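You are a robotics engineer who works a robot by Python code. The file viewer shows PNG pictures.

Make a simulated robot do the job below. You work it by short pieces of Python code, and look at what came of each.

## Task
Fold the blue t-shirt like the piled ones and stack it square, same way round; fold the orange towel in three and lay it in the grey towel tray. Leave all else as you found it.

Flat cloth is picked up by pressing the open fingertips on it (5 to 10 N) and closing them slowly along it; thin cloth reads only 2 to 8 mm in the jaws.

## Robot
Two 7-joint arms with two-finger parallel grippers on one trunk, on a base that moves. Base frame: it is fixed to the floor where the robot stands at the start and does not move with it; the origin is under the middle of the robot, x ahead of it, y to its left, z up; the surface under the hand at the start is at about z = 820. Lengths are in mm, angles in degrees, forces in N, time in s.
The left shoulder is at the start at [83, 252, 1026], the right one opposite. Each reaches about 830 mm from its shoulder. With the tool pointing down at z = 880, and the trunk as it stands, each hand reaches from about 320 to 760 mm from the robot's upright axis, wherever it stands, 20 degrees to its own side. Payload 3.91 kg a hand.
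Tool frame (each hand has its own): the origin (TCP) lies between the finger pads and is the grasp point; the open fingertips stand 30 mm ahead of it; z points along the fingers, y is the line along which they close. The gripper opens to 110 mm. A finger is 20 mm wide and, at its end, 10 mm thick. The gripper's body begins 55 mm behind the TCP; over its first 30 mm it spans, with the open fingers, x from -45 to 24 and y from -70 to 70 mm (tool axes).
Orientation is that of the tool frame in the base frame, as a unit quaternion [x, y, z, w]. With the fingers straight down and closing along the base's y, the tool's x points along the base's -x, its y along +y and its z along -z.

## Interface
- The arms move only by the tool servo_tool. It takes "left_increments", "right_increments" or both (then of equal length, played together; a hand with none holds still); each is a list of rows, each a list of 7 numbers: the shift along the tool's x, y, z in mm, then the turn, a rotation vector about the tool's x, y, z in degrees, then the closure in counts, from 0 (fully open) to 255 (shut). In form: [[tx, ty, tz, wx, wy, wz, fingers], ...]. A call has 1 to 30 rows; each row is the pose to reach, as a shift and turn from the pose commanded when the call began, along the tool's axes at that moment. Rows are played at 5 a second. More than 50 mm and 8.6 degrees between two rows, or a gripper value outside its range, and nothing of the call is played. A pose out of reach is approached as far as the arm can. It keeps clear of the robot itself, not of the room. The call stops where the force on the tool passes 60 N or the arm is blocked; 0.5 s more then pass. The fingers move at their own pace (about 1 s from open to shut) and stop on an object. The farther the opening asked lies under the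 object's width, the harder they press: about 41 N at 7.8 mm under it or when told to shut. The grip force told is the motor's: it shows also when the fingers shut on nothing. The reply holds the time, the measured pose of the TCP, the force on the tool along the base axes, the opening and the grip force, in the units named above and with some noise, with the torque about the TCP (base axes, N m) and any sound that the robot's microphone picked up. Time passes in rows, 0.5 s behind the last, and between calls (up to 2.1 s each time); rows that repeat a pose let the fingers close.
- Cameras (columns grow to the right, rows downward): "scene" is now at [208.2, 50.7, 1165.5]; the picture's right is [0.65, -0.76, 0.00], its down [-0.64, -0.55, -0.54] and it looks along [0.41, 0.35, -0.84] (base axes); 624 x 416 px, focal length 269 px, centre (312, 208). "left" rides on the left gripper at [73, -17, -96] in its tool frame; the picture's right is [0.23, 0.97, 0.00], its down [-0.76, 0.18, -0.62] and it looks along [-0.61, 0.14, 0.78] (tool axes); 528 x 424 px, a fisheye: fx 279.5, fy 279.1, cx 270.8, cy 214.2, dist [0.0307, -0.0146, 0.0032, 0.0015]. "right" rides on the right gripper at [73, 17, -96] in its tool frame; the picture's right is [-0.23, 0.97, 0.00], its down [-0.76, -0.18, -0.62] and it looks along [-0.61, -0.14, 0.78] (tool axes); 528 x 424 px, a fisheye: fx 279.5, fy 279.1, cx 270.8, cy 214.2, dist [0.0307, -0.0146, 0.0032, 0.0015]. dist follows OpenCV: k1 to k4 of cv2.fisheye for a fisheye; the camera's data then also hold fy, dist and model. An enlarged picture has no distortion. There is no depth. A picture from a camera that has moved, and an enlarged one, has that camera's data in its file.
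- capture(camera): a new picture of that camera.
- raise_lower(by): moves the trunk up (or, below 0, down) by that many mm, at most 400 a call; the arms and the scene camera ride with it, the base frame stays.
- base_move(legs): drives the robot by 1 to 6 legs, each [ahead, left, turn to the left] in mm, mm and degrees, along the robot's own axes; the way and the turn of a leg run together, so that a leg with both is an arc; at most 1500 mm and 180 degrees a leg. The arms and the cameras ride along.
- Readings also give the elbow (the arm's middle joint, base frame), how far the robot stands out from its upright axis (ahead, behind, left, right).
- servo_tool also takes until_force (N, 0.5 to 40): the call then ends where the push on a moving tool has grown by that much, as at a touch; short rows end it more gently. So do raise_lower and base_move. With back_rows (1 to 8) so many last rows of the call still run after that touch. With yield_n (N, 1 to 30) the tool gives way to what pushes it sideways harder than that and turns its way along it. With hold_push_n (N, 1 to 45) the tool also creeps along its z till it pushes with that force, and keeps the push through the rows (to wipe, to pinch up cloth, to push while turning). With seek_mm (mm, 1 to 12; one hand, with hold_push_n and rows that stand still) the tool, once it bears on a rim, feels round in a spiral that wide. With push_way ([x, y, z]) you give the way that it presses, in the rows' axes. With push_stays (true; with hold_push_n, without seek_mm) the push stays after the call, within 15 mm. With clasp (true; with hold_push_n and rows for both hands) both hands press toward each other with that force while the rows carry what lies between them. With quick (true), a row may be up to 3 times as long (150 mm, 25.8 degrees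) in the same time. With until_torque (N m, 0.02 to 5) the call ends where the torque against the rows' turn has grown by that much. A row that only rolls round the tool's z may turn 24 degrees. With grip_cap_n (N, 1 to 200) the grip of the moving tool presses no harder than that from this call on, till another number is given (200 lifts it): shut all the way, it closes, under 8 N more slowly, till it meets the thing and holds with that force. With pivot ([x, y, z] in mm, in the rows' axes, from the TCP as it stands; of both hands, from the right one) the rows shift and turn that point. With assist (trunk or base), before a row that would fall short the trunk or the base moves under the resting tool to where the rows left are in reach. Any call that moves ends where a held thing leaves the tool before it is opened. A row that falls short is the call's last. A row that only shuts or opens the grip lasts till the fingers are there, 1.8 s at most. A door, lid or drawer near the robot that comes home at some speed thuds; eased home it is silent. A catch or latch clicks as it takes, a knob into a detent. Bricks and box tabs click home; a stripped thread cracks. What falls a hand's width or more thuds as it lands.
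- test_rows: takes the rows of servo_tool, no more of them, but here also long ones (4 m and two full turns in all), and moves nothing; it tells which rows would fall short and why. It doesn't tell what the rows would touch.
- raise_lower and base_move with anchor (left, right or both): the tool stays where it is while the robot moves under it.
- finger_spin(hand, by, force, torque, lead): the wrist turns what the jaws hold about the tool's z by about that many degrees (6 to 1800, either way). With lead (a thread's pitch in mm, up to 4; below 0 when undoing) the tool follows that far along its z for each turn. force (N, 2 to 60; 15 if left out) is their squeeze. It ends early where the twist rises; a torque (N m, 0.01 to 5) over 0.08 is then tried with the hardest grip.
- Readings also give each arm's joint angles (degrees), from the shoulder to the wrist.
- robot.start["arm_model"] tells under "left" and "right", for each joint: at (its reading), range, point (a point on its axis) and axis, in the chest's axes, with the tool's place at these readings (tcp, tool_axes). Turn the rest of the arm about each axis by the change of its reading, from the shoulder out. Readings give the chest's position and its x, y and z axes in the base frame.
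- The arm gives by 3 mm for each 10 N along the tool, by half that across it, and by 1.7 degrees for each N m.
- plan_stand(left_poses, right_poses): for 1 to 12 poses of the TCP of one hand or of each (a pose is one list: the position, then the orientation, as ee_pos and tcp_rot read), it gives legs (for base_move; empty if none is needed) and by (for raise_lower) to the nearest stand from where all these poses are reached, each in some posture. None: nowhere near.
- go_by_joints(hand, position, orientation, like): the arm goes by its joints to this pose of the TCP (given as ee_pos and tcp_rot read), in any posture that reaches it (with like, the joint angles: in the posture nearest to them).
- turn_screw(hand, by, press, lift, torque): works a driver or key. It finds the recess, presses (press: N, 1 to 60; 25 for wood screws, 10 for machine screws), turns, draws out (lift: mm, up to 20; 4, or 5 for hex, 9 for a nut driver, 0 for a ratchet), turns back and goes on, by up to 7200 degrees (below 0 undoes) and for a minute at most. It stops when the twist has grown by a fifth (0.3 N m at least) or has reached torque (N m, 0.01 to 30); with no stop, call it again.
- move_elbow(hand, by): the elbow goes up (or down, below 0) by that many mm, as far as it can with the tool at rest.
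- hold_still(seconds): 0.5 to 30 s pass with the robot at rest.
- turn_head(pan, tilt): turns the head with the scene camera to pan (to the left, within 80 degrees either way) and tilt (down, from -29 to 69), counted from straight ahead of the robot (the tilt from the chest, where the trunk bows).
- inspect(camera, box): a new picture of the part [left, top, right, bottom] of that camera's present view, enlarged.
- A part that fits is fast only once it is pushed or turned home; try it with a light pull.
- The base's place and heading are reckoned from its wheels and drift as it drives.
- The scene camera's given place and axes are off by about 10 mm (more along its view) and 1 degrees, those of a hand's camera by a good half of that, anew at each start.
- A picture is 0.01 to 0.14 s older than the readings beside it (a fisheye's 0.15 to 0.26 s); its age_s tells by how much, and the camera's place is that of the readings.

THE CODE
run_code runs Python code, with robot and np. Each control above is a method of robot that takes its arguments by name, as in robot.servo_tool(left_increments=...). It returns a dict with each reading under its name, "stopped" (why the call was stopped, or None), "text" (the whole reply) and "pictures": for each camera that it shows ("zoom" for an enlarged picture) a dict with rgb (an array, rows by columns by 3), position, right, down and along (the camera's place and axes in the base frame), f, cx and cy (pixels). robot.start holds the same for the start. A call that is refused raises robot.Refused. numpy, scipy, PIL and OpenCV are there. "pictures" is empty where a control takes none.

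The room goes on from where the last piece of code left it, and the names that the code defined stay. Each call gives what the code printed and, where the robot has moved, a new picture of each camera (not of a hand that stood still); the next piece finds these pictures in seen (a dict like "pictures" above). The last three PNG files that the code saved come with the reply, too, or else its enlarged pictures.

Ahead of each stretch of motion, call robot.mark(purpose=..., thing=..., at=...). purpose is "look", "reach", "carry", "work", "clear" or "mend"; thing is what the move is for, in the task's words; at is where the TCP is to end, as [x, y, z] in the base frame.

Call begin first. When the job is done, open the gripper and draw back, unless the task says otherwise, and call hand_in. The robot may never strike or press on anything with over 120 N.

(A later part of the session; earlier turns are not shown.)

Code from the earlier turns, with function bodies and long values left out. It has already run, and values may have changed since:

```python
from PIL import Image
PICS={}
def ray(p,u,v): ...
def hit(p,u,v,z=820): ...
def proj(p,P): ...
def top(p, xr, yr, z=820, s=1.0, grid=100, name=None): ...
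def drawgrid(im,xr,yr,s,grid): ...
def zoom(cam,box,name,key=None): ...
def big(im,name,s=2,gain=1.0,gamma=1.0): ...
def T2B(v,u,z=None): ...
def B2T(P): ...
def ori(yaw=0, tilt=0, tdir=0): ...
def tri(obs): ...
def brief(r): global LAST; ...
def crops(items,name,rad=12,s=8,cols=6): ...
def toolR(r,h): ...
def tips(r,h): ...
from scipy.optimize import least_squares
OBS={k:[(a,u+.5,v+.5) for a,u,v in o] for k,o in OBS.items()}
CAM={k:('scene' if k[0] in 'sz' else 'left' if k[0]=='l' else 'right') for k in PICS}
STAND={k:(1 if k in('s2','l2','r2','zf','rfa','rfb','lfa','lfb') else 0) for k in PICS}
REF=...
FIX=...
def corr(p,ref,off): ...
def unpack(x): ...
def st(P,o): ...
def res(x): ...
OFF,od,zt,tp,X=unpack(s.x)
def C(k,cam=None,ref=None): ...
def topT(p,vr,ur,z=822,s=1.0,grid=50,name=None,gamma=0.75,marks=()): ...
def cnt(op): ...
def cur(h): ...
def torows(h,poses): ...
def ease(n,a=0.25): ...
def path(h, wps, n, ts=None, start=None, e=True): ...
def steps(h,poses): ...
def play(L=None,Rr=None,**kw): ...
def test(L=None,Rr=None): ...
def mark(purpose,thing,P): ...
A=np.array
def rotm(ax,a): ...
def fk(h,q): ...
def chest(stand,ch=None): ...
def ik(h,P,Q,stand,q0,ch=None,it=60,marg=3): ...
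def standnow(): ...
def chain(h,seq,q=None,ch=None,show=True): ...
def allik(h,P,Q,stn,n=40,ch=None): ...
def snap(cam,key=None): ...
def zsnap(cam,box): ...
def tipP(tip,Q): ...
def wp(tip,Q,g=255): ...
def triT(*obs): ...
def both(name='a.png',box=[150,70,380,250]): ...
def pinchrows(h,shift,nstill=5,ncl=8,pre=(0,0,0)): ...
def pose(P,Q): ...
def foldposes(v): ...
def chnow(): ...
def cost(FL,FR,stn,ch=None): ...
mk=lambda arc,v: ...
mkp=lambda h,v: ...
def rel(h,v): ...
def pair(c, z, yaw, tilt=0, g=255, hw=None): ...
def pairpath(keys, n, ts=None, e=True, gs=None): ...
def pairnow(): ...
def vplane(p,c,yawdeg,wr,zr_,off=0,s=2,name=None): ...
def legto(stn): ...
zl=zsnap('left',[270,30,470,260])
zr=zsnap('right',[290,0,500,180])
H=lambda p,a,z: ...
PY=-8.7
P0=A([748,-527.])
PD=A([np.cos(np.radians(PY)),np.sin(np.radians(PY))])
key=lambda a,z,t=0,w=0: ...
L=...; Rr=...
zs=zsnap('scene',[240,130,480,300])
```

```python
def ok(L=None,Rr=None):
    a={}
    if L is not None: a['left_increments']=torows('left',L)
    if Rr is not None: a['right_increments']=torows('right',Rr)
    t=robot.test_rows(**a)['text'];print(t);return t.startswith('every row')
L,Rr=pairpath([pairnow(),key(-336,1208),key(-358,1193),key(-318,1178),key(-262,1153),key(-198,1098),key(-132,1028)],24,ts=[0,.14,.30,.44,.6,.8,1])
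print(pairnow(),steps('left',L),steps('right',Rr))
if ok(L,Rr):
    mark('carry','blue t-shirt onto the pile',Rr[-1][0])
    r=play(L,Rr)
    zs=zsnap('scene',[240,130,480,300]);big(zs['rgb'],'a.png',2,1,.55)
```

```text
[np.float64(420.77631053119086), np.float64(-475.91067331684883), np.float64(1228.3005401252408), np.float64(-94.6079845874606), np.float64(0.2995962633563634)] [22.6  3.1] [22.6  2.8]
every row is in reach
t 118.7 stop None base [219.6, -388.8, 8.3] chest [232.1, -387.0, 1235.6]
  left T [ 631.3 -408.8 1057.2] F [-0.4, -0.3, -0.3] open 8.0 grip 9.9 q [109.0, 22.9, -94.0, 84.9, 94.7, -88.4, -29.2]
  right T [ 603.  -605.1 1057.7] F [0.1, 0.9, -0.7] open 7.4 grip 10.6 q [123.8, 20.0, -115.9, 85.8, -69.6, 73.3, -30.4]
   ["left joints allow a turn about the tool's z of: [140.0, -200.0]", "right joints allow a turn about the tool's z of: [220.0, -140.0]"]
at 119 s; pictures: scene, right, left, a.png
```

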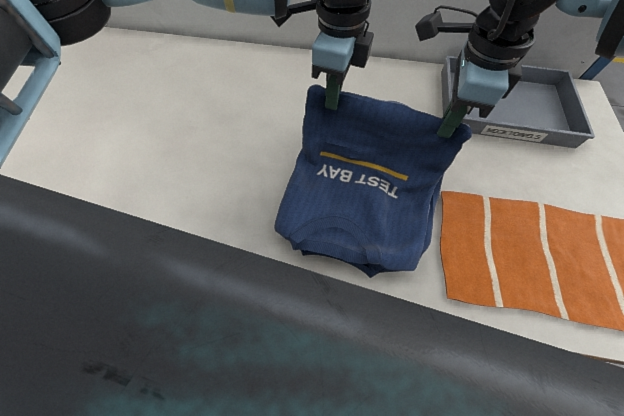

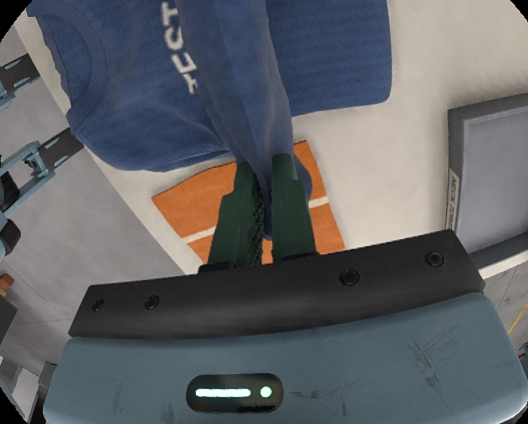

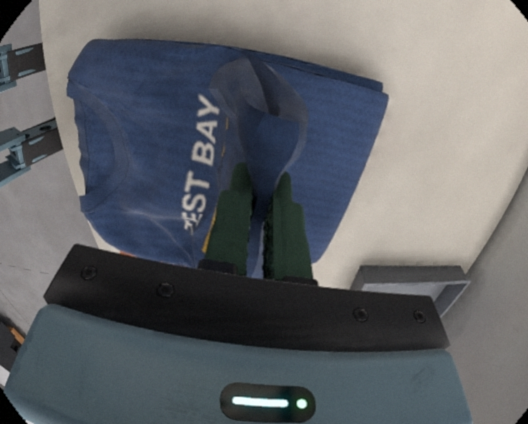

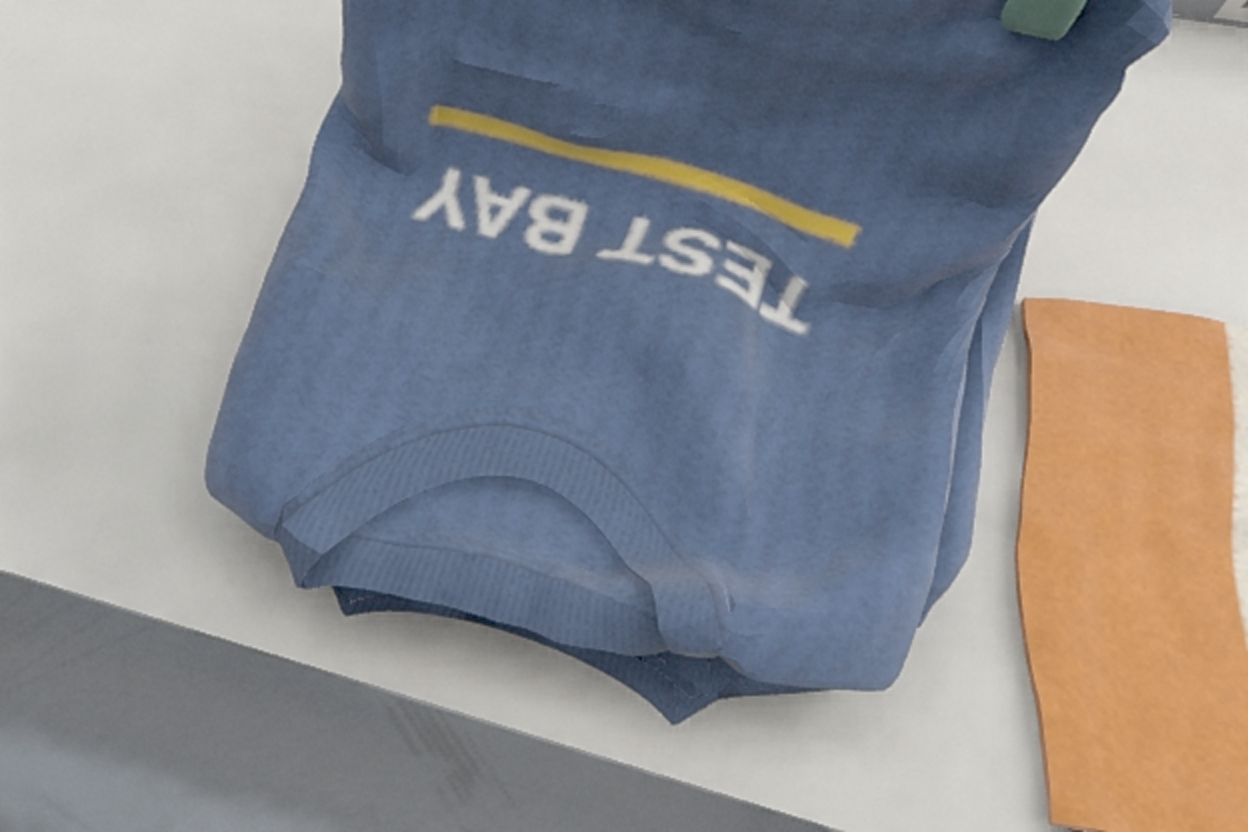

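```python
pile=[(768,-390),(730,-661),(456,-337),(424,-611),(411,-394),(393,-540)]
sl=snap('left','l19');sr=snap('right','r19');ss=snap('scene','s19')
a=topT(sl,(330,830),(-720,-280),z=866,s=1.4,marks=pile);c=topT(sr,(330,830),(-720,-280),z=866,s=1.4,marks=pile)
Image.fromarray(np.hstack([a,c])).save('a.png')
a=topT(sl,(330,830),(-720,-280),z=890,s=1.4,marks=pile);c=topT(zs,(330,830),(-720,-280),z=890,s=1.4,marks=pile)
Image.fromarray(np.hstack([a,c])).save('b.png')
zl=zsnap('left',[50,20,250,270]);big(zl['rgb'],'c.png',2,1,.55)
for t in (0,-8,-15):
    L,Rr=pairpath([pairnow(),key(-70,960,t/2),key(-20,905,t)],8);ok(L,Rr)
```

```text
every row is in reach
left hand would fall short: row 7, 8 (row 7: the arm is stretched; short by 6.0 mm and 0.0 degrees; the last pose is in reach with the trunk moved by -50.0 mm; with assist the robot looks for a place from which the rows are in reach)
right hand would fall short: row 8 (row 8: the arm is stretched; short by 13.0 mm and 1.0 degrees; the last pose is in reach with the trunk moved by -50.0 mm; with assist the robot looks for a place from which the rows are in reach)
left hand would fall short: row 6, 7, 8 (row 6: the arm is stretched; short by 3.0 mm and 0.0 degrees; the last pose is in reach with the trunk moved by -100.0 mm; with assist the robot looks for a place from which the rows are in reach)
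right hand would fall short: row 7, 8 (row 7: the arm is stretched; short by 23.0 mm and 2.0 degrees; the last pose is in reach with the trunk moved by -100.0 mm; with assist the robot looks for a place from which the rows are in reach)
at 119 s; pictures: scene, a.png, b.png, c.png
```

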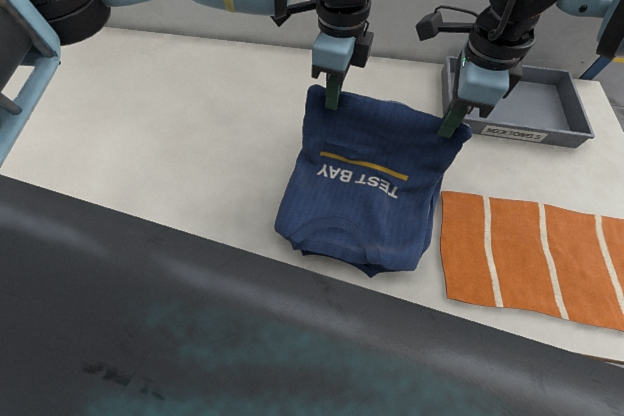

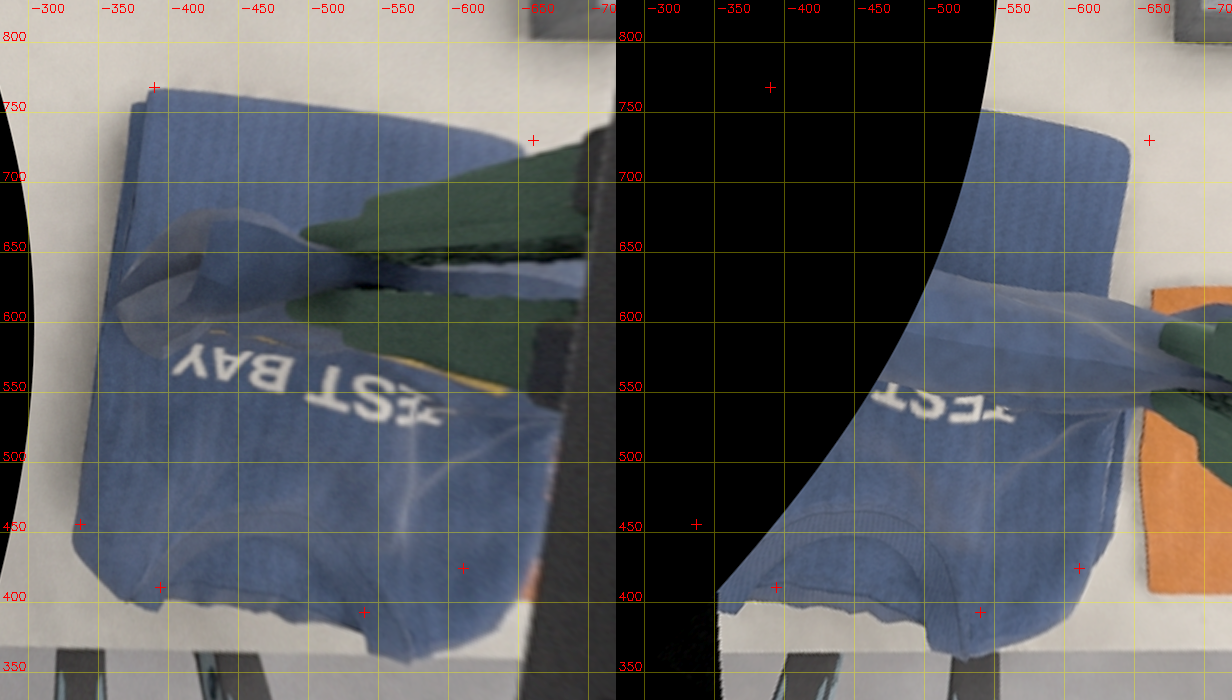

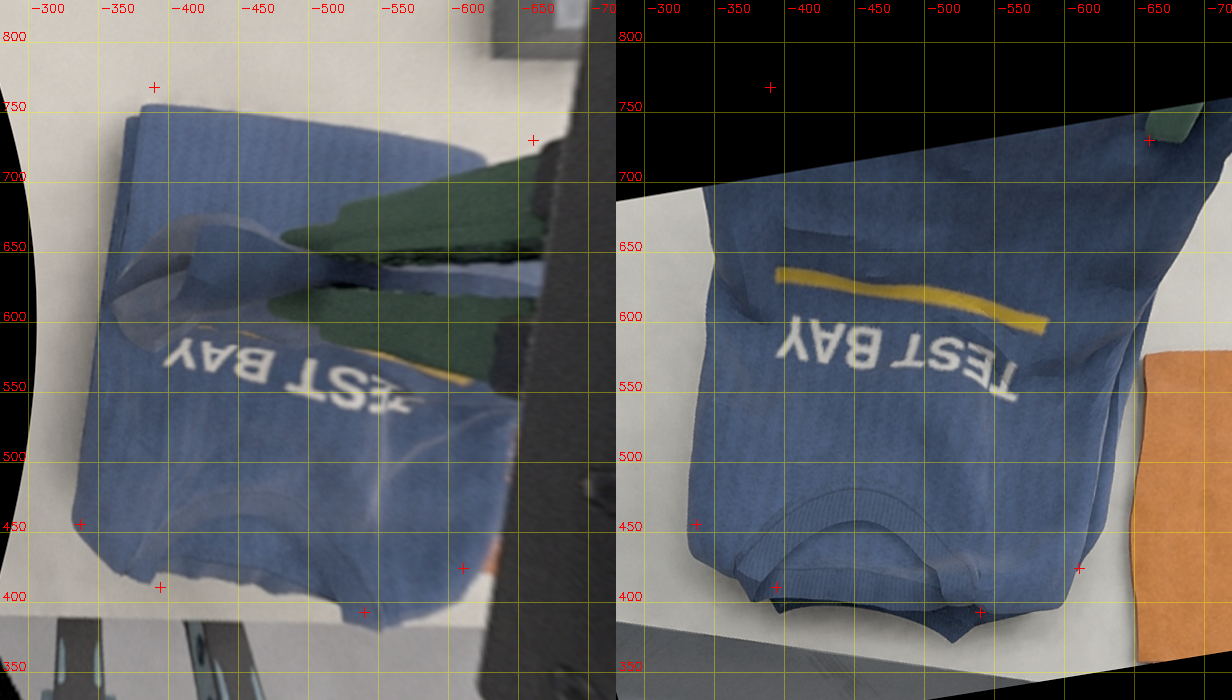

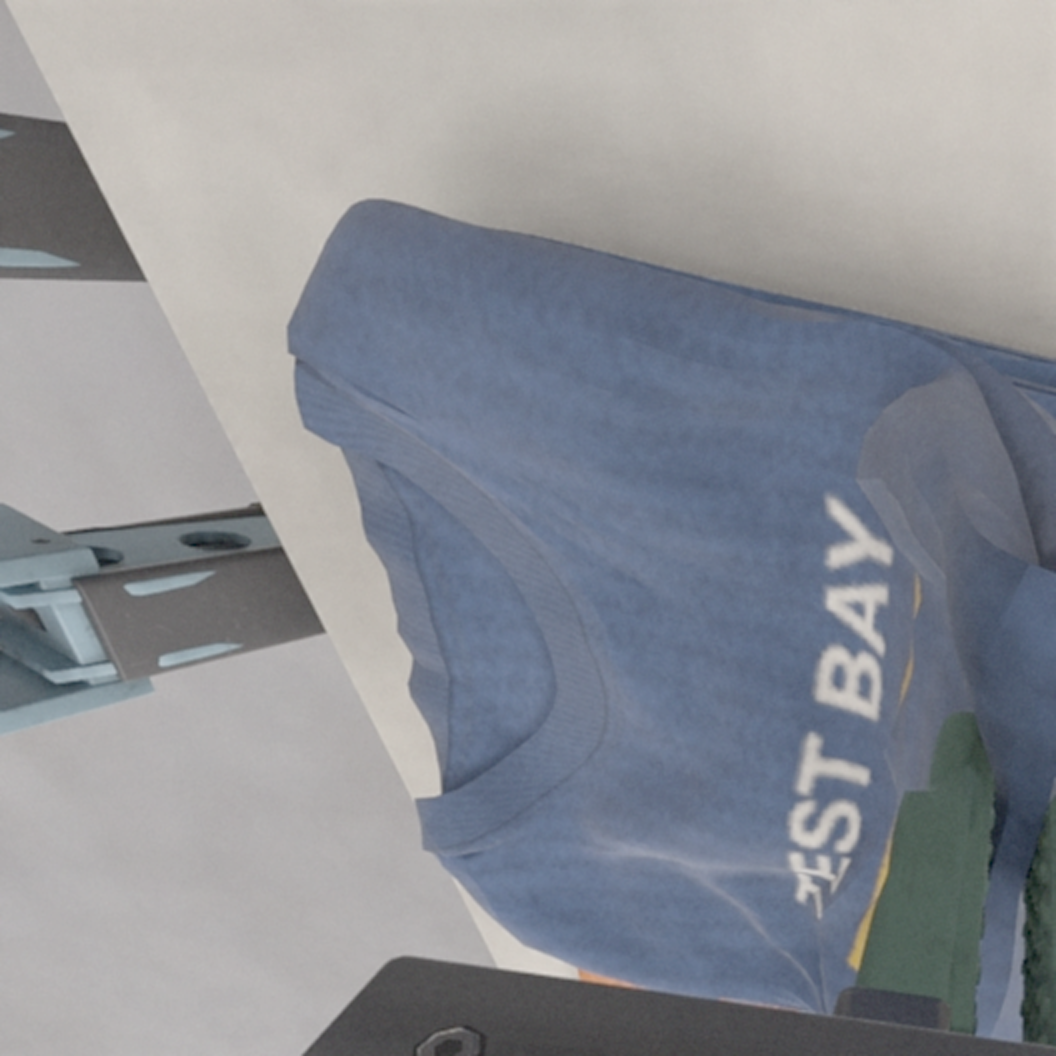

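```python
mark('carry','blue t-shirt onto the pile',A([728,-525,935]))
r=robot.raise_lower(by=-180,anchor='both');brief(r)
CH2=chnow();print(CH2[0],pairnow())
for t in (-20,-15,-10):
    L,Rr=pairpath([pairnow(),key(-70,962,t/2),key(-22,908,t)],10)
    if ok(L,Rr): print(t);break
```

```text
t 122.6 stop None base [219.7, -388.8, 8.3] chest [286.2, -378.7, 1054.9]
  left T [ 631.1 -408.7 1058.4] F [-0.1, -0.2, -0.4] open 8.0 grip 9.9 q [141.2, 23.1, -79.7, 86.9, 106.4, -107.8, -23.2]
  right T [ 602.2 -605.  1059.8] F [0.3, 0.6, -0.6] open 7.4 grip 10.7 q [157.0, 23.7, -101.9, 87.8, -59.6, 93.5, -27.2]
[  67.3    0.4 1054.9] [np.float64(616.682172636426), np.float64(-506.8308460001855), np.float64(1029.10017999203), np.float64(-98.3295735724404), np.float64(-0.1615423136380643)]
left hand would fall short: row 10 (row 10: joint 6 at its end (1 is at the shoulder); short by 3.0 mm and 0.0 degrees; no clear posture reaches the last pose from here; it does with the base 100.0 mm ahead and 0.0 to the left; it does with the tool turned by [4.0, -30.0, 0.0] degrees about the base axes; with assist the robot looks for a place from which the rows are in reach)
every row is in reach
-15
at 123 s; pictures: scene
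```

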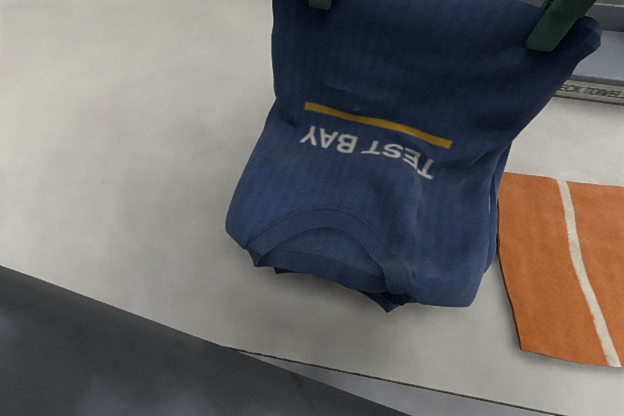

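```python
L,Rr=pairpath([pairnow(),key(-68,965,-7),key(-22,902,-15)],11)
if ok(L,Rr):
    mark('carry','blue t-shirt onto the pile',Rr[-1][0])
    r=play(L,Rr)
    sl=snap('left','l20');sr=snap('right','r20');ss=snap('scene','s20')
    a=topT(sl,(330,830),(-720,-280),z=880,s=1.4,marks=pile);c=topT(ss,(330,830),(-720,-280),z=890,s=1.4,marks=pile)
    Image.fromarray(np.hstack([a,c])).save('b.png')
    both('a.png',[120,20,420,250])
```

```text
every row is in reach
t 126.4 stop None base [219.6, -388.8, 8.3] chest [286.4, -378.9, 1053.6]
  left T [ 749.8 -425.3  930.3] F [-0.4, -1.4, 0.1] open 8.2 grip 10.2 q [131.0, 2.6, -93.1, 35.2, 104.7, -107.2, -56.3]
  right T [ 718.8 -623.1  929.2] F [0.0, 0.1, 0.3] open 7.4 grip 11.4 q [135.4, 4.2, -106.4, 39.0, -61.9, 102.2, -55.3]
   ["left joints allow a turn about the tool's z of: [110.0, -230.0]", "right joints allow a turn about the tool's z of: [230.0, -120.0]"]
at 127 s; pictures: scene, right, left, b.png, a.png
```

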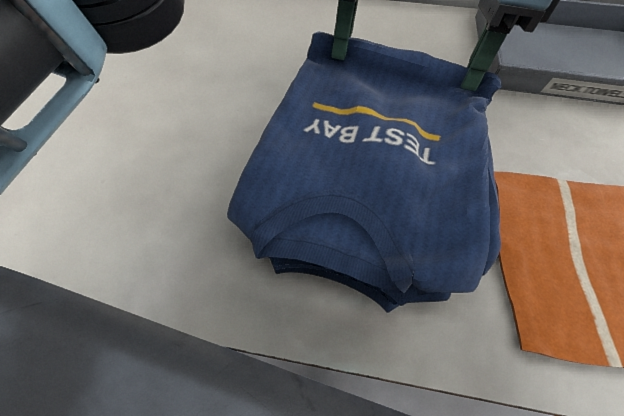

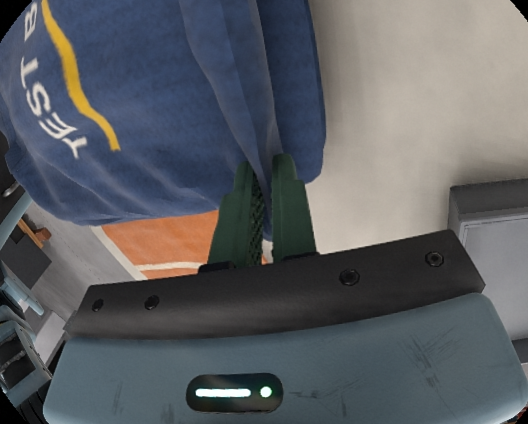

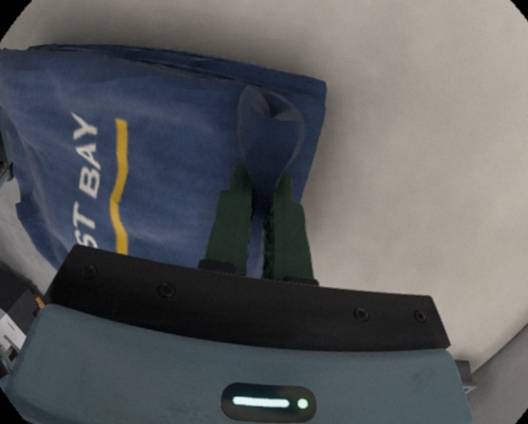

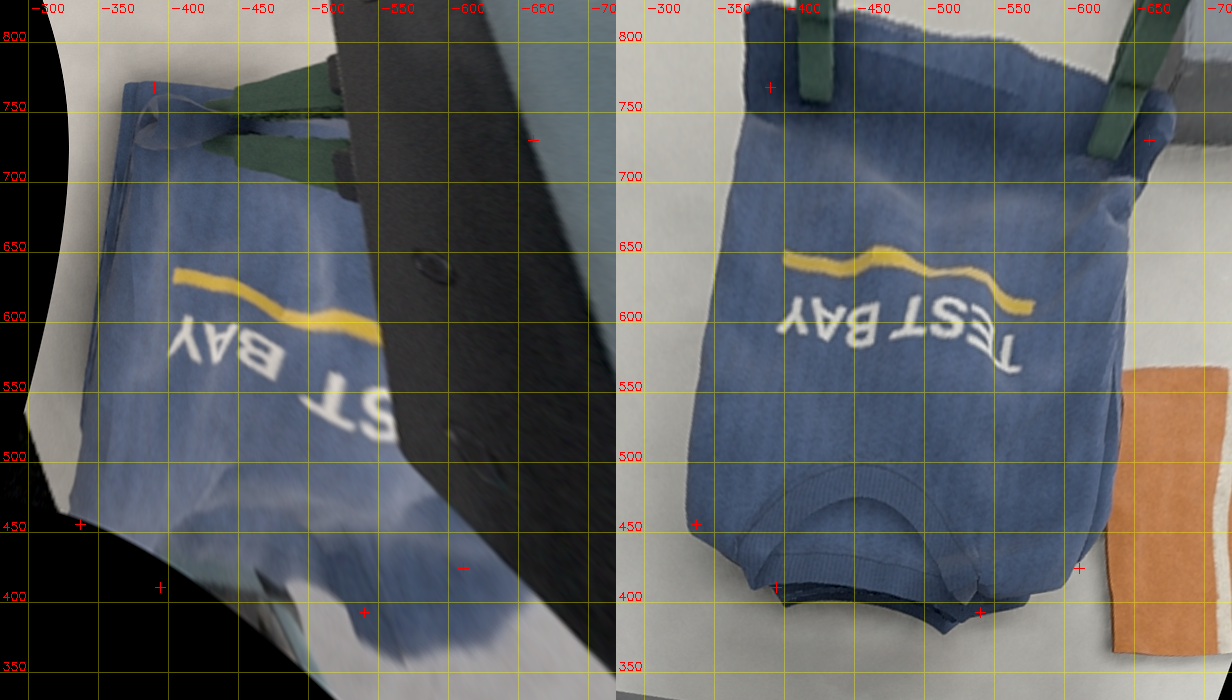

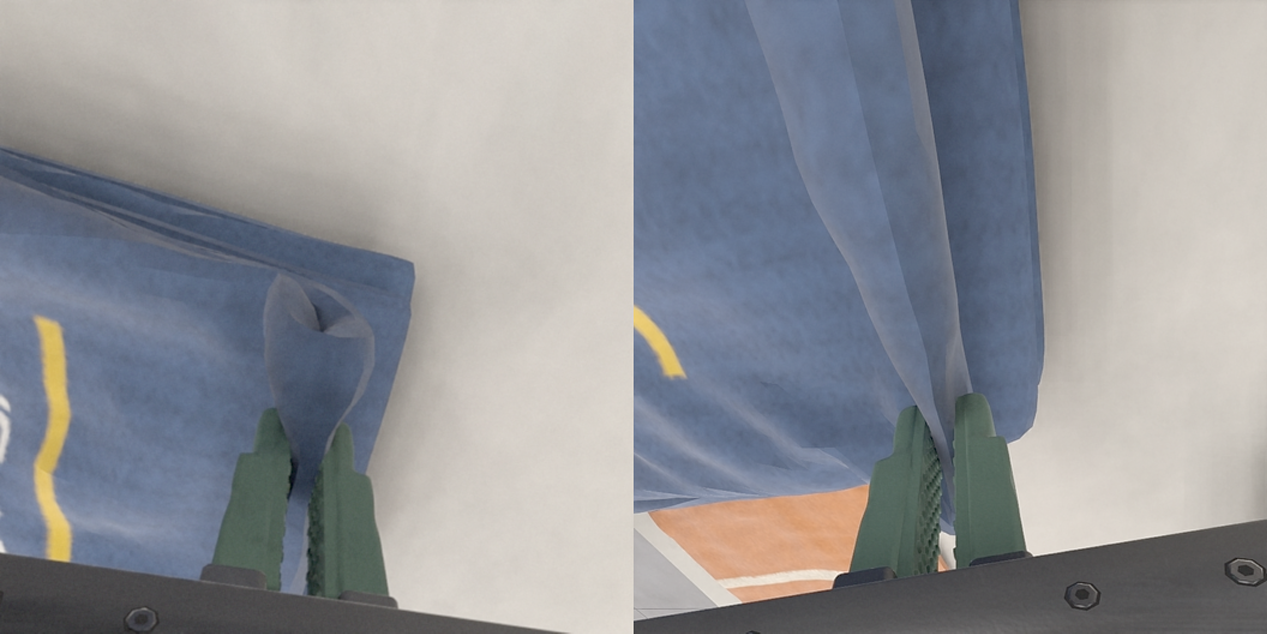

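```python
g=cnt(64)
L,Rr=pairpath([pairnow(),key(-22,897,-15),key(-22,900,-15),key(-24,940,-10),key(-50,1000,0)],13,ts=[0,.16,.42,.7,1],e=False,gs=[255,cnt(20),g,g,g])
if ok(L,Rr):
    mark('clear','blue t-shirt',Rr[-1][0])
    r=play(L,Rr)
    sl=snap('left','l21');sr=snap('right','r21');ss=snap('scene','s21')
    a=topT(sl,(330,830),(-720,-280),z=885,s=1.4,marks=pile);c=topT(ss,(330,830),(-720,-280),z=890,s=1.4,marks=pile)
    Image.fromarray(np.hstack([a,c])).save('b.png')
    zs=zsnap('scene',[200,20,540,330]);big(zs['rgb'],'a.png',2,1,.6)
```

```text
every row is in reach
t 133.1 stop None base [219.7, -388.8, 8.3] chest [286.3, -378.8, 1054.5]
  left T [ 714.5 -420.7 1029.6] F [-0.4, 0.8, 0.0] open 64.2 grip 0.1 q [141.9, 15.5, -89.8, 65.2, 104.5, -102.2, -39.6]
  right T [ 684.2 -617.7 1030.5] F [0.6, -0.1, 0.0] open 63.5 grip 0.1 q [150.3, 15.8, -104.7, 67.0, -63.5, 94.1, -40.4]
   ["left joints allow a turn about the tool's z of: [130.0, -220.0]", "right joints allow a turn about the tool's z of: [230.0, -130.0]"]
at 133 s; pictures: scene, right, left, b.png, a.png
```

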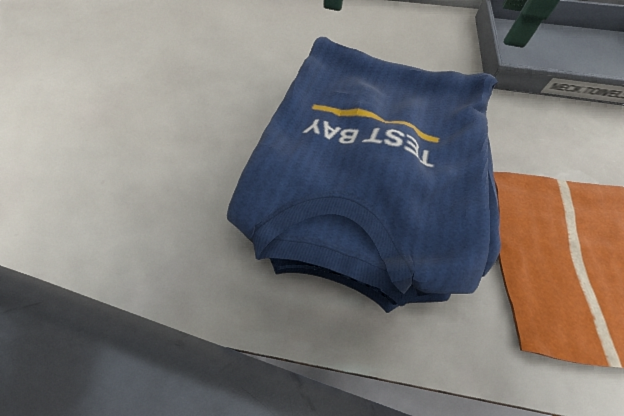

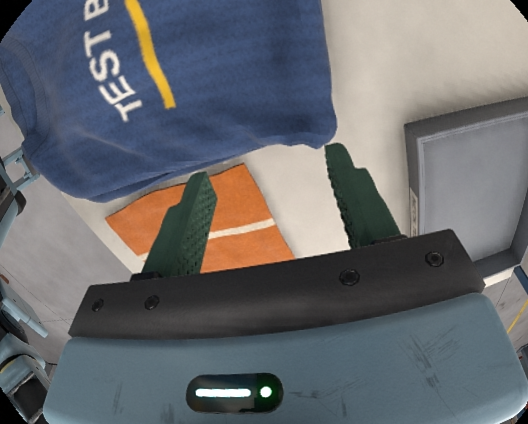

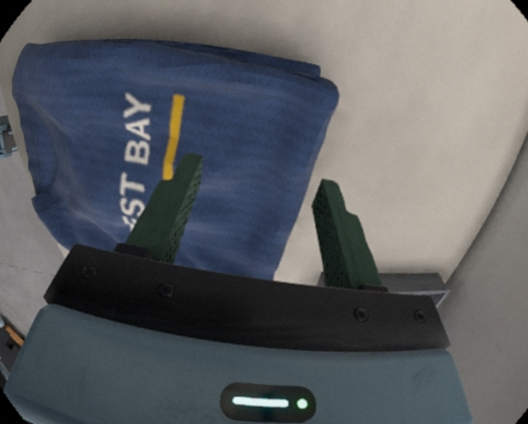

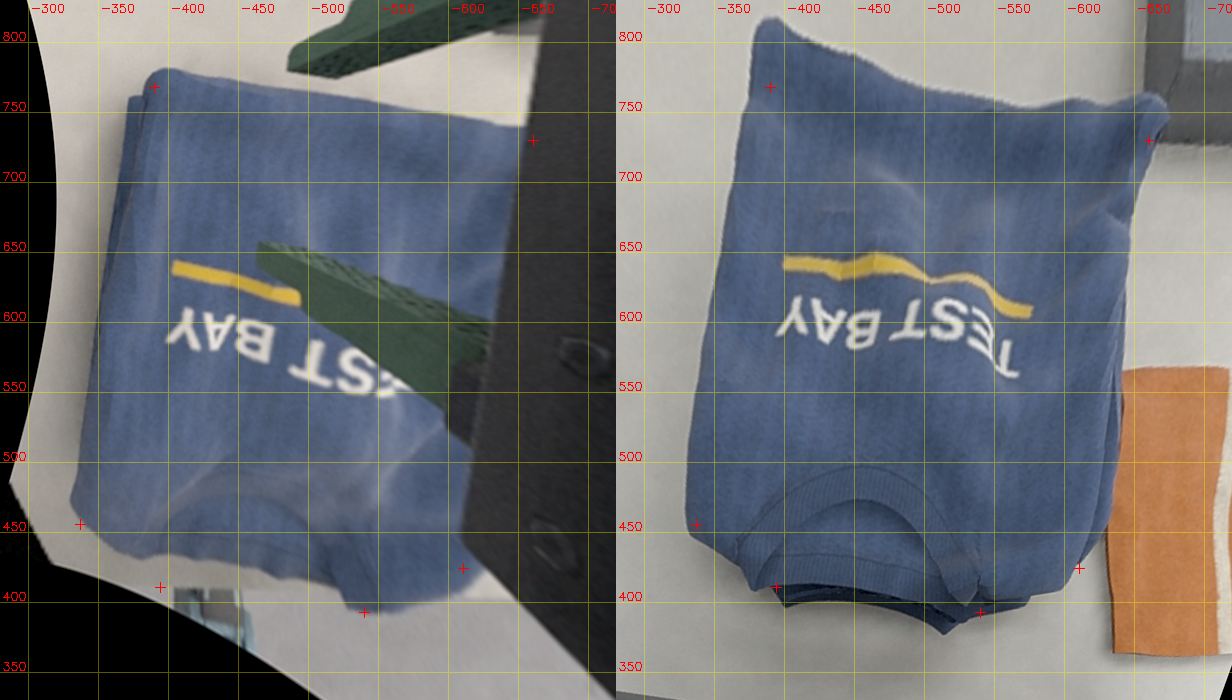

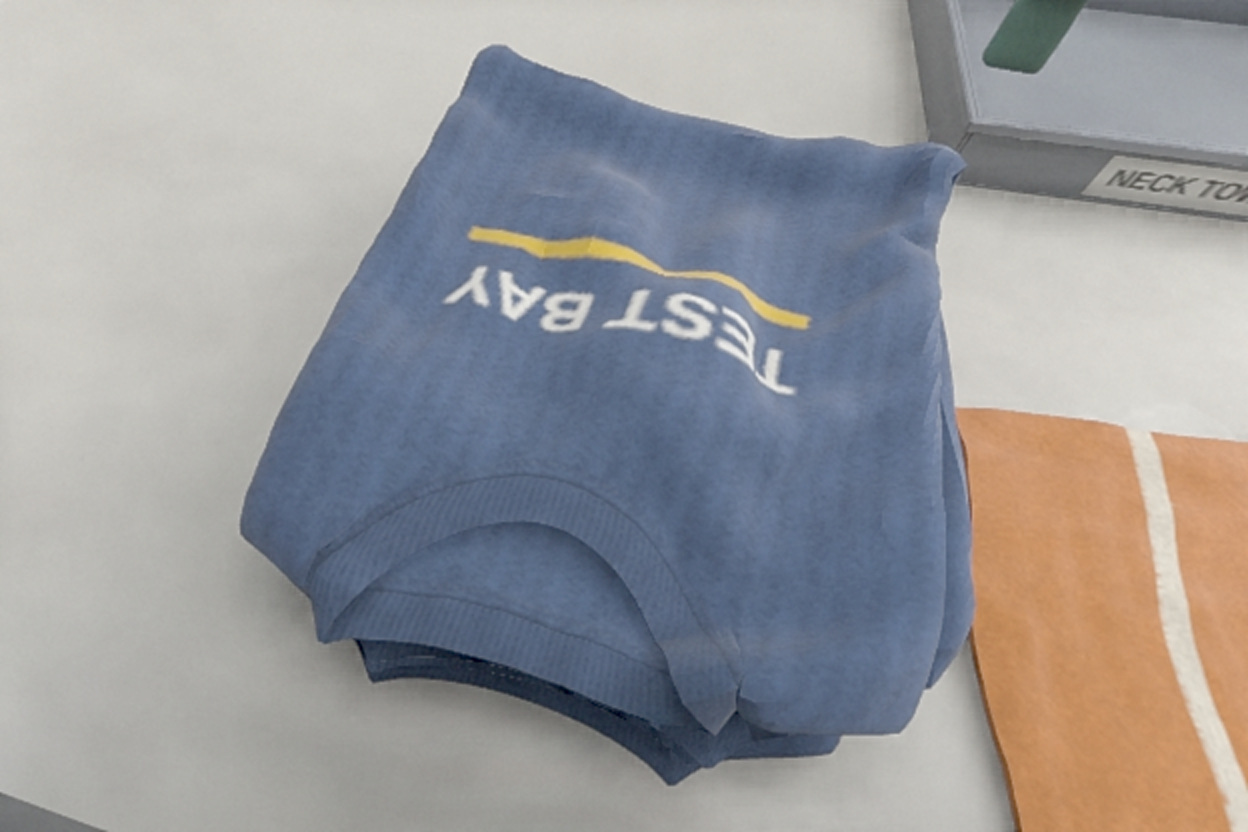

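```python
mark('look','orange towel and grey towel tray',cur('right')[0])
r=robot.turn_head(pan=-42,tilt=44);LAST=r
ss=snap('scene','s22')
topT(ss,(280,1200),(-1450,-550),z=823,s=1.1,name='a.png');
```

```text
at 135 s; pictures: scene, a.png
```

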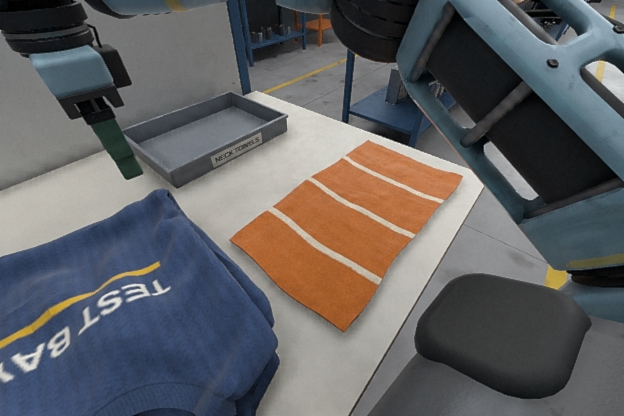

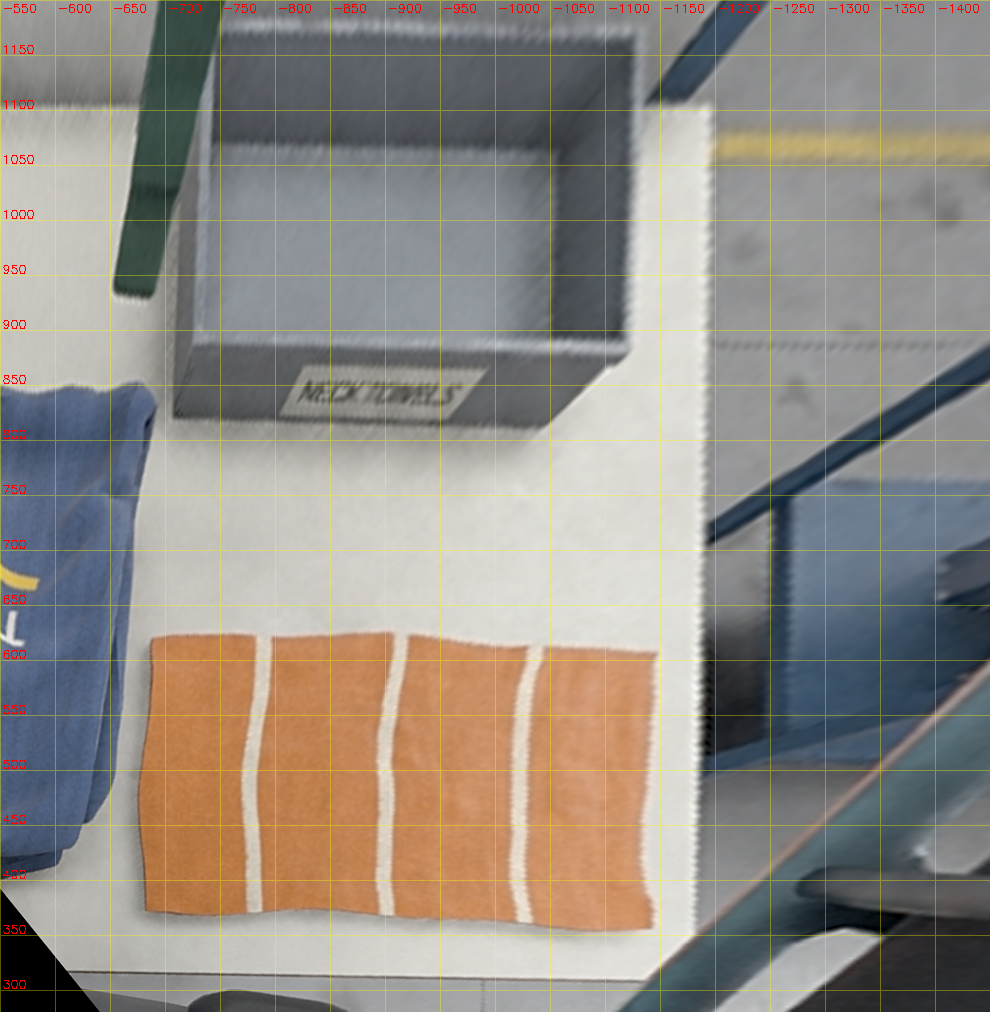

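```python
def cost2(seq,stn,ch):
    out=[]
    for h,q,i in (('left',[125,30,-100,100,95,-90,70],0),('right',[130,30,-105,100,-80,80,-105],1)):
        w=0;qm=99
        for s_ in seq:
            q,e,el=ik(h,s_[i][0],s_[i][1],stn,q,ch);w=max(w,e);qm=min(qm,q[1])
        out+=[round(w),round(qm)]
    return out
seq=[pair((492,u),z,0,hw=98) for u,z in((-850,900),(-708,820),(-820,915),(-990,835),(-1117,820),(-976,930),(-810,840))]
for nm,ch in(('low',CH2),):
  for hd in (0,10,20):
    for sv in (20,70,120):
        print(nm,hd,sv,[(su,cost2(seq,(sv,su,hd),ch)) for su in (-1080,-1020,-960,-900)])
```

```text
low 0 20 [(-1080, [0, 8, 196, -20]), (-1020, [0, -3, 142, -20]), (-960, [0, -13, 78, -20]), (-900, [28, -20, 37, -20])]
low 0 70 [(-1080, [22, 6, 196, -20]), (-1020, [19, -4, 137, -20]), (-960, [22, -14, 66, -20]), (-900, [36, -20, 23, -20])]
low 0 120 [(-1080, [58, 2, 197, -20]), (-1020, [55, -8, 99, -20]), (-960, [59, -17, 63, -20]), (-900, [52, -20, 3, -20])]
low 10 20 [(-1080, [0, -4, 117, -20]), (-1020, [0, -14, 68, -20]), (-960, [35, -20, 24, -20]), (-900, [111, -20, 0, -13])]
low 10 70 [(-1080, [0, -4, 103, -20]), (-1020, [0, -15, 59, -20]), (-960, [38, -20, 6, -20]), (-900, [115, -20, 0, -8])]
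low 10 120 [(-1080, [26, -6, 90, -20]), (-1020, [22, -16, 54, -20]), (-960, [44, -20, 0, -19]), (-900, [123, -20, 0, -6])]
low 20 20 [(-1080, [0, -15, 55, -20]), (-1020, [40, -20, 15, -20]), (-960, [117, -20, 0, -7]), (-900, [184, -20, 0, 6])]
low 20 70 [(-1080, [0, -14, 43, -20]), (-1020, [33, -20, 0, -19]), (-960, [114, -20, 0, -3]), (-900, [189, -20, 0, 8])]
low 20 120 [(-1080, [0, -15, 37, -20]), (-1020, [33, -20, 0, -15]), (-960, [107, -20, 0, -3]), (-900, [186, -20, 0, 8])]
at 135 s; pictures: none, as the robot has not moved
```

```python
NEW={'tFL':[('r18',384,86),('l18',324,208),('s22',230,240),('r21',246,163),('s19',441,191)],
'tNL':[('s22',343,332),('r21',105,218),('s21',521,349),('s19',448,297),('r19',152,198)],
'trayNL':[('r18',467,75),('l18',396,218),('s22',176,188),('r21',403,124),('l21',321,272),('r19',448,109)],
'trayNR':[('s22',287,131),('r18',462,197),('s19',576,149)],
'tFR':[('s22',368,140)],'tNR':[('s22',463,177)]}
crops([o for k in NEW for o in NEW[k]],'a.png')
print('leg foot',B2T(hit(C('s1'),402,244,0)),'leg top',B2T(hit(C('s1'),440,150,760)))
```

```text
leg foot [  365.1 -1149.7     0. ] leg top [ 316.7 -862.8  760. ]
at 135 s; pictures: a.png
```

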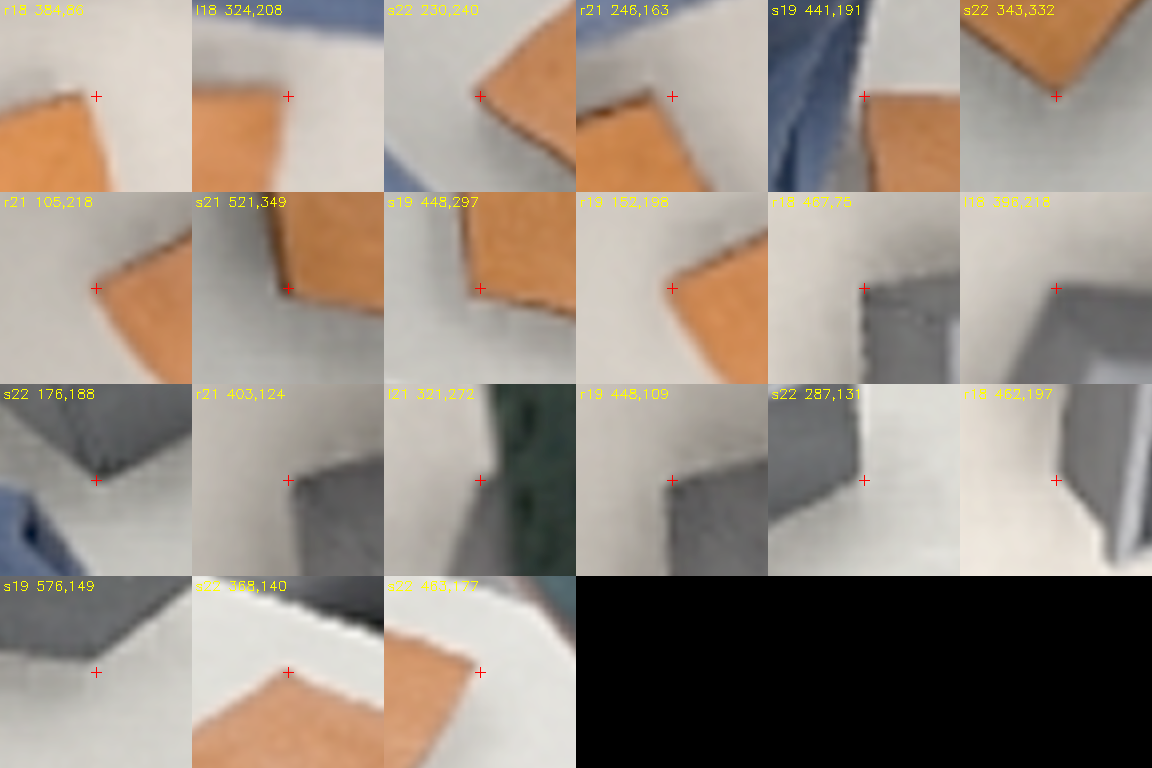

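```python
NEW={'tFL':[('r18',382.3,85.2),('l18',323.4,206.8),('s22',229,240),('r21',243.4,162),('s19',440.7,190.5)],
'tNL':[('s22',343,332),('r21',105,218),('s21',520.6,349.6),('s19',446.7,298),('r19',151,198)],
'trayNL':[('r18',466.6,75),('l18',395.5,217.5),('s22',176.4,188),('r21',403.3,124),('l21',321,271.5),('r19',447,109.3)],
'trayNR':[('s22',286.6,130.6),('r18',462.5,197),('s19',576,147.3)],
'tFR':[('s22',368,140)],'tNR':[('s22',462.6,175.6)]}
OBS['armF']=OBS['armF'][:1];OBS.pop('towelNL',None)
for k,o in NEW.items(): OBS[k]=[(a,u+.5,v+.5) for a,u,v in o]
used=set(a for o in OBS.values() for a,_,_ in o)|set(f[0] for f in FIX)
for k in used: STAND.setdefault(k,0)
names=list(OBS);flat=[n for n in names if not n.startswith('pile')]
DZ={n:(3 if n[0]=='t' and not n.startswith('tray') else -1 if n.startswith('tray') else 0) for n in names}
X0=[hit(PICS[OBS[n][0][0]],*OBS[n][0][1:],z=823 if n in flat else 850) for n in names]
def res(x):
    off,od,zt,tp,X=unpack(x); out=[]
    Cc={k:corr(PICS[k],PICS[REF.get(k,k)],off[CAM[k]]) for k in used}
    for n,P_ in zip(names,X):
        for k,u,v in OBS[n]:
            out+=list((proj(Cc[k],st(P_,od) if STAND[k] else P_)-[u,v])/Cc[k]['f']*270/1.2)
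        if n in flat: out.append((P_[2]-zt-DZ[n])/2)
    for k,u,v,P_ in FIX: out+=list((proj(Cc[k],P_+(tp if k=='zf' else 0))-[u,v])/Cc[k]['f']*270/1.2)
    out+=list(x[:6]/[8,8,12,1,1,1])+list(x[6:12]/[5,5,7,.7,.7,.7])+list(x[12:18]/[5,5,7,.7,.7,.7])+list(od/[4,4,.4])+[(zt-822)/2]+list(tp/2.5)
    return np.array(out)
s_=least_squares(res,np.r_[OFF['scene'],OFF['left'],OFF['right'],0,0,0,822,0,0,0,np.ravel(X0)],loss='soft_l1')
OFF2,od,zt,tp,X=unpack(s_.x);print(OFF,'\n',OFF2,zt,np.sqrt(np.mean(s_.fun**2)),np.abs(s_.fun).max())
OFF=OFF2
for n,P_ in zip(names,X):
    if n in NEW: print(n,B2T(P_),[(k,B2T(hit(C(k),u,v,P_[2]))[:2].round().tolist()) for k,u,v in OBS[n]])
```

```text
{'scene': array([ 5.2, -4.3, 17.3,  0.3,  1. ,  0.7]), 'left': array([ 7.7, -4.2, -7.1, -0.2, -0.4,  0.8]), 'right': array([ 1.4,  2.3, -3.7,  0.7, -0.3, -0.2])} 
 {'scene': array([ 8.2, -9.3, 17.6, -0.2,  0.5,  0.6]), 'left': array([ 6.8, -3.6, -6.7,  0. , -0.1,  0.4]), 'right': array([ 0.4, -0.2, -4.4, -0.2,  0. ,  0.2])} 821.1655078029793 0.4803012988466548 1.8547828998310945
tFL [ 621.9 -684.9  823.5] [('r18', [624.0, -681.0]), ('l18', [621.0, -688.0]), ('s22', [620.0, -686.0]), ('r21', [622.0, -685.0]), ('s19', [622.0, -685.0])]
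tNL [ 374.2 -682.1  823.6] [('s22', [373.0, -683.0]), ('r21', [374.0, -682.0]), ('s21', [375.0, -682.0]), ('s19', [374.0, -682.0]), ('r19', [374.0, -682.0])]
trayNL [ 827.9 -705.6  820.1] [('r18', [830.0, -701.0]), ('l18', [828.0, -707.0]), ('s22', [827.0, -707.0]), ('r21', [827.0, -706.0]), ('l21', [831.0, -707.0]), ('r19', [827.0, -705.0])]
trayNR [  817.7 -1043.3   819.9] [('s22', [814.0, -1043.0]), ('r18', [820.0, -1042.0]), ('s19', [818.0, -1044.0])]
tFR [  604.8 -1137.8   824.2] [('s22', [605.0, -1138.0])]
tNR [  358.8 -1138.1   824.2] [('s22', [359.0, -1138.0])]
at 135 s; pictures: none, as the robot has not moved
```

```python
sA=(55,-905,10)
mark('reach','orange towel',A([640,-900,1030]))
r=robot.base_move(legs=[legto(sA)]);brief(r);print(standnow())
r=robot.turn_head(pan=-8,tilt=56);LAST=r
topT(snap('scene','s23'),(280,1150),(-1300,-550),z=824,s=1.2,name='a.png');
```

```text
t 139.3 stop None base [305.8, -841.8, 26.3] chest [362.7, -811.9, 1054.3]
  left T [ 633.4 -690.2 1029.2] F [0.3, 0.5, -0.3] open 64.2 grip 0.0 q [141.9, 15.4, -89.8, 65.1, 104.6, -102.2, -39.6]
  right T [ 665.5 -887.1 1029.6] F [0.1, 0.1, -0.3] open 63.5 grip 0.1 q [150.2, 15.8, -104.7, 67.1, -63.5, 94.1, -40.3]
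(np.float64(58.803096016186004), np.float64(-893.690704829647), np.float64(10.100000000000001))
at 141 s; pictures: scene, right, left, a.png
```

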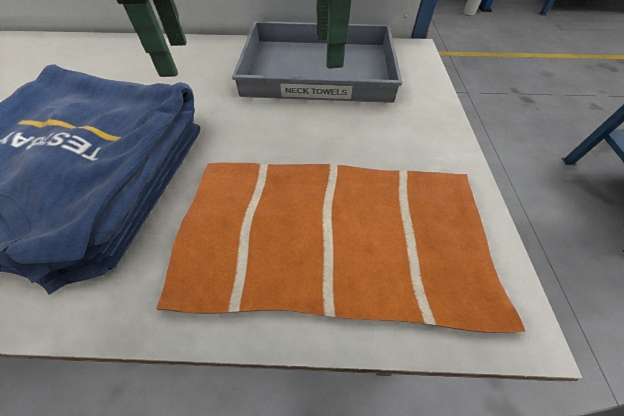

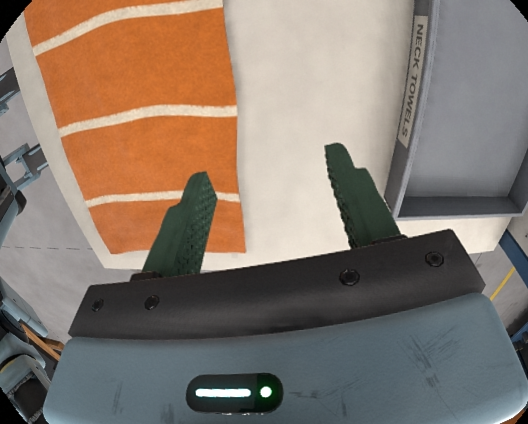

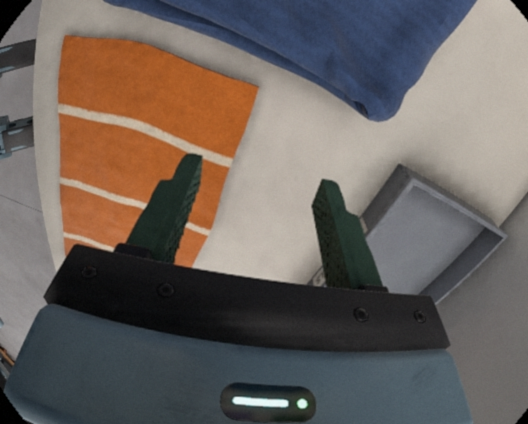

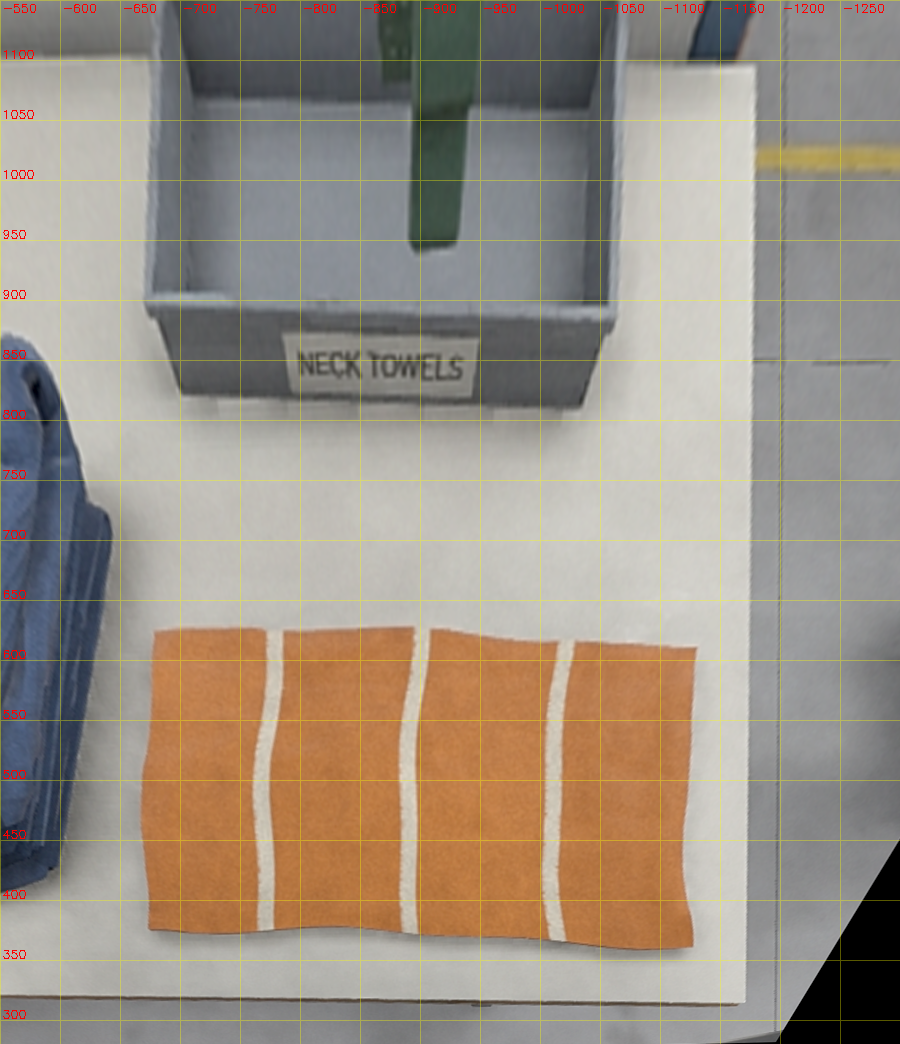

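```python
zs=zsnap('scene',[0,50,230,310]);big(zs['rgb'],'a.png',2,1,.6)
a=topT(snap('left','l23'),(340,660),(-900,-600),z=824,s=2,grid=20);c=topT(C('s23'),(340,660),(-900,-600),z=824,s=2,grid=20)
Image.fromarray(np.hstack([a,c])).save('b.png')
print([B2T(hit(C('s23'),u,v,824)).round(1) for u,v in((157,309.5),(208,163),(467.5,174.5),(525.5,331.5))],[B2T(hit(C('l23'),u,v,824)).round(1) for u,v in((65,37),(259,87))])
```

```text
[array([ 375.4, -674.4,  824. ]), array([ 625. , -678.7,  824. ]), array([  610., -1131.,   824.]), array([  361.2, -1127.3,   824. ])] [array([ 378.4, -682.6,  824. ]), array([ 623. , -680.2,  824. ])]
at 141 s; pictures: a.png, b.png
```

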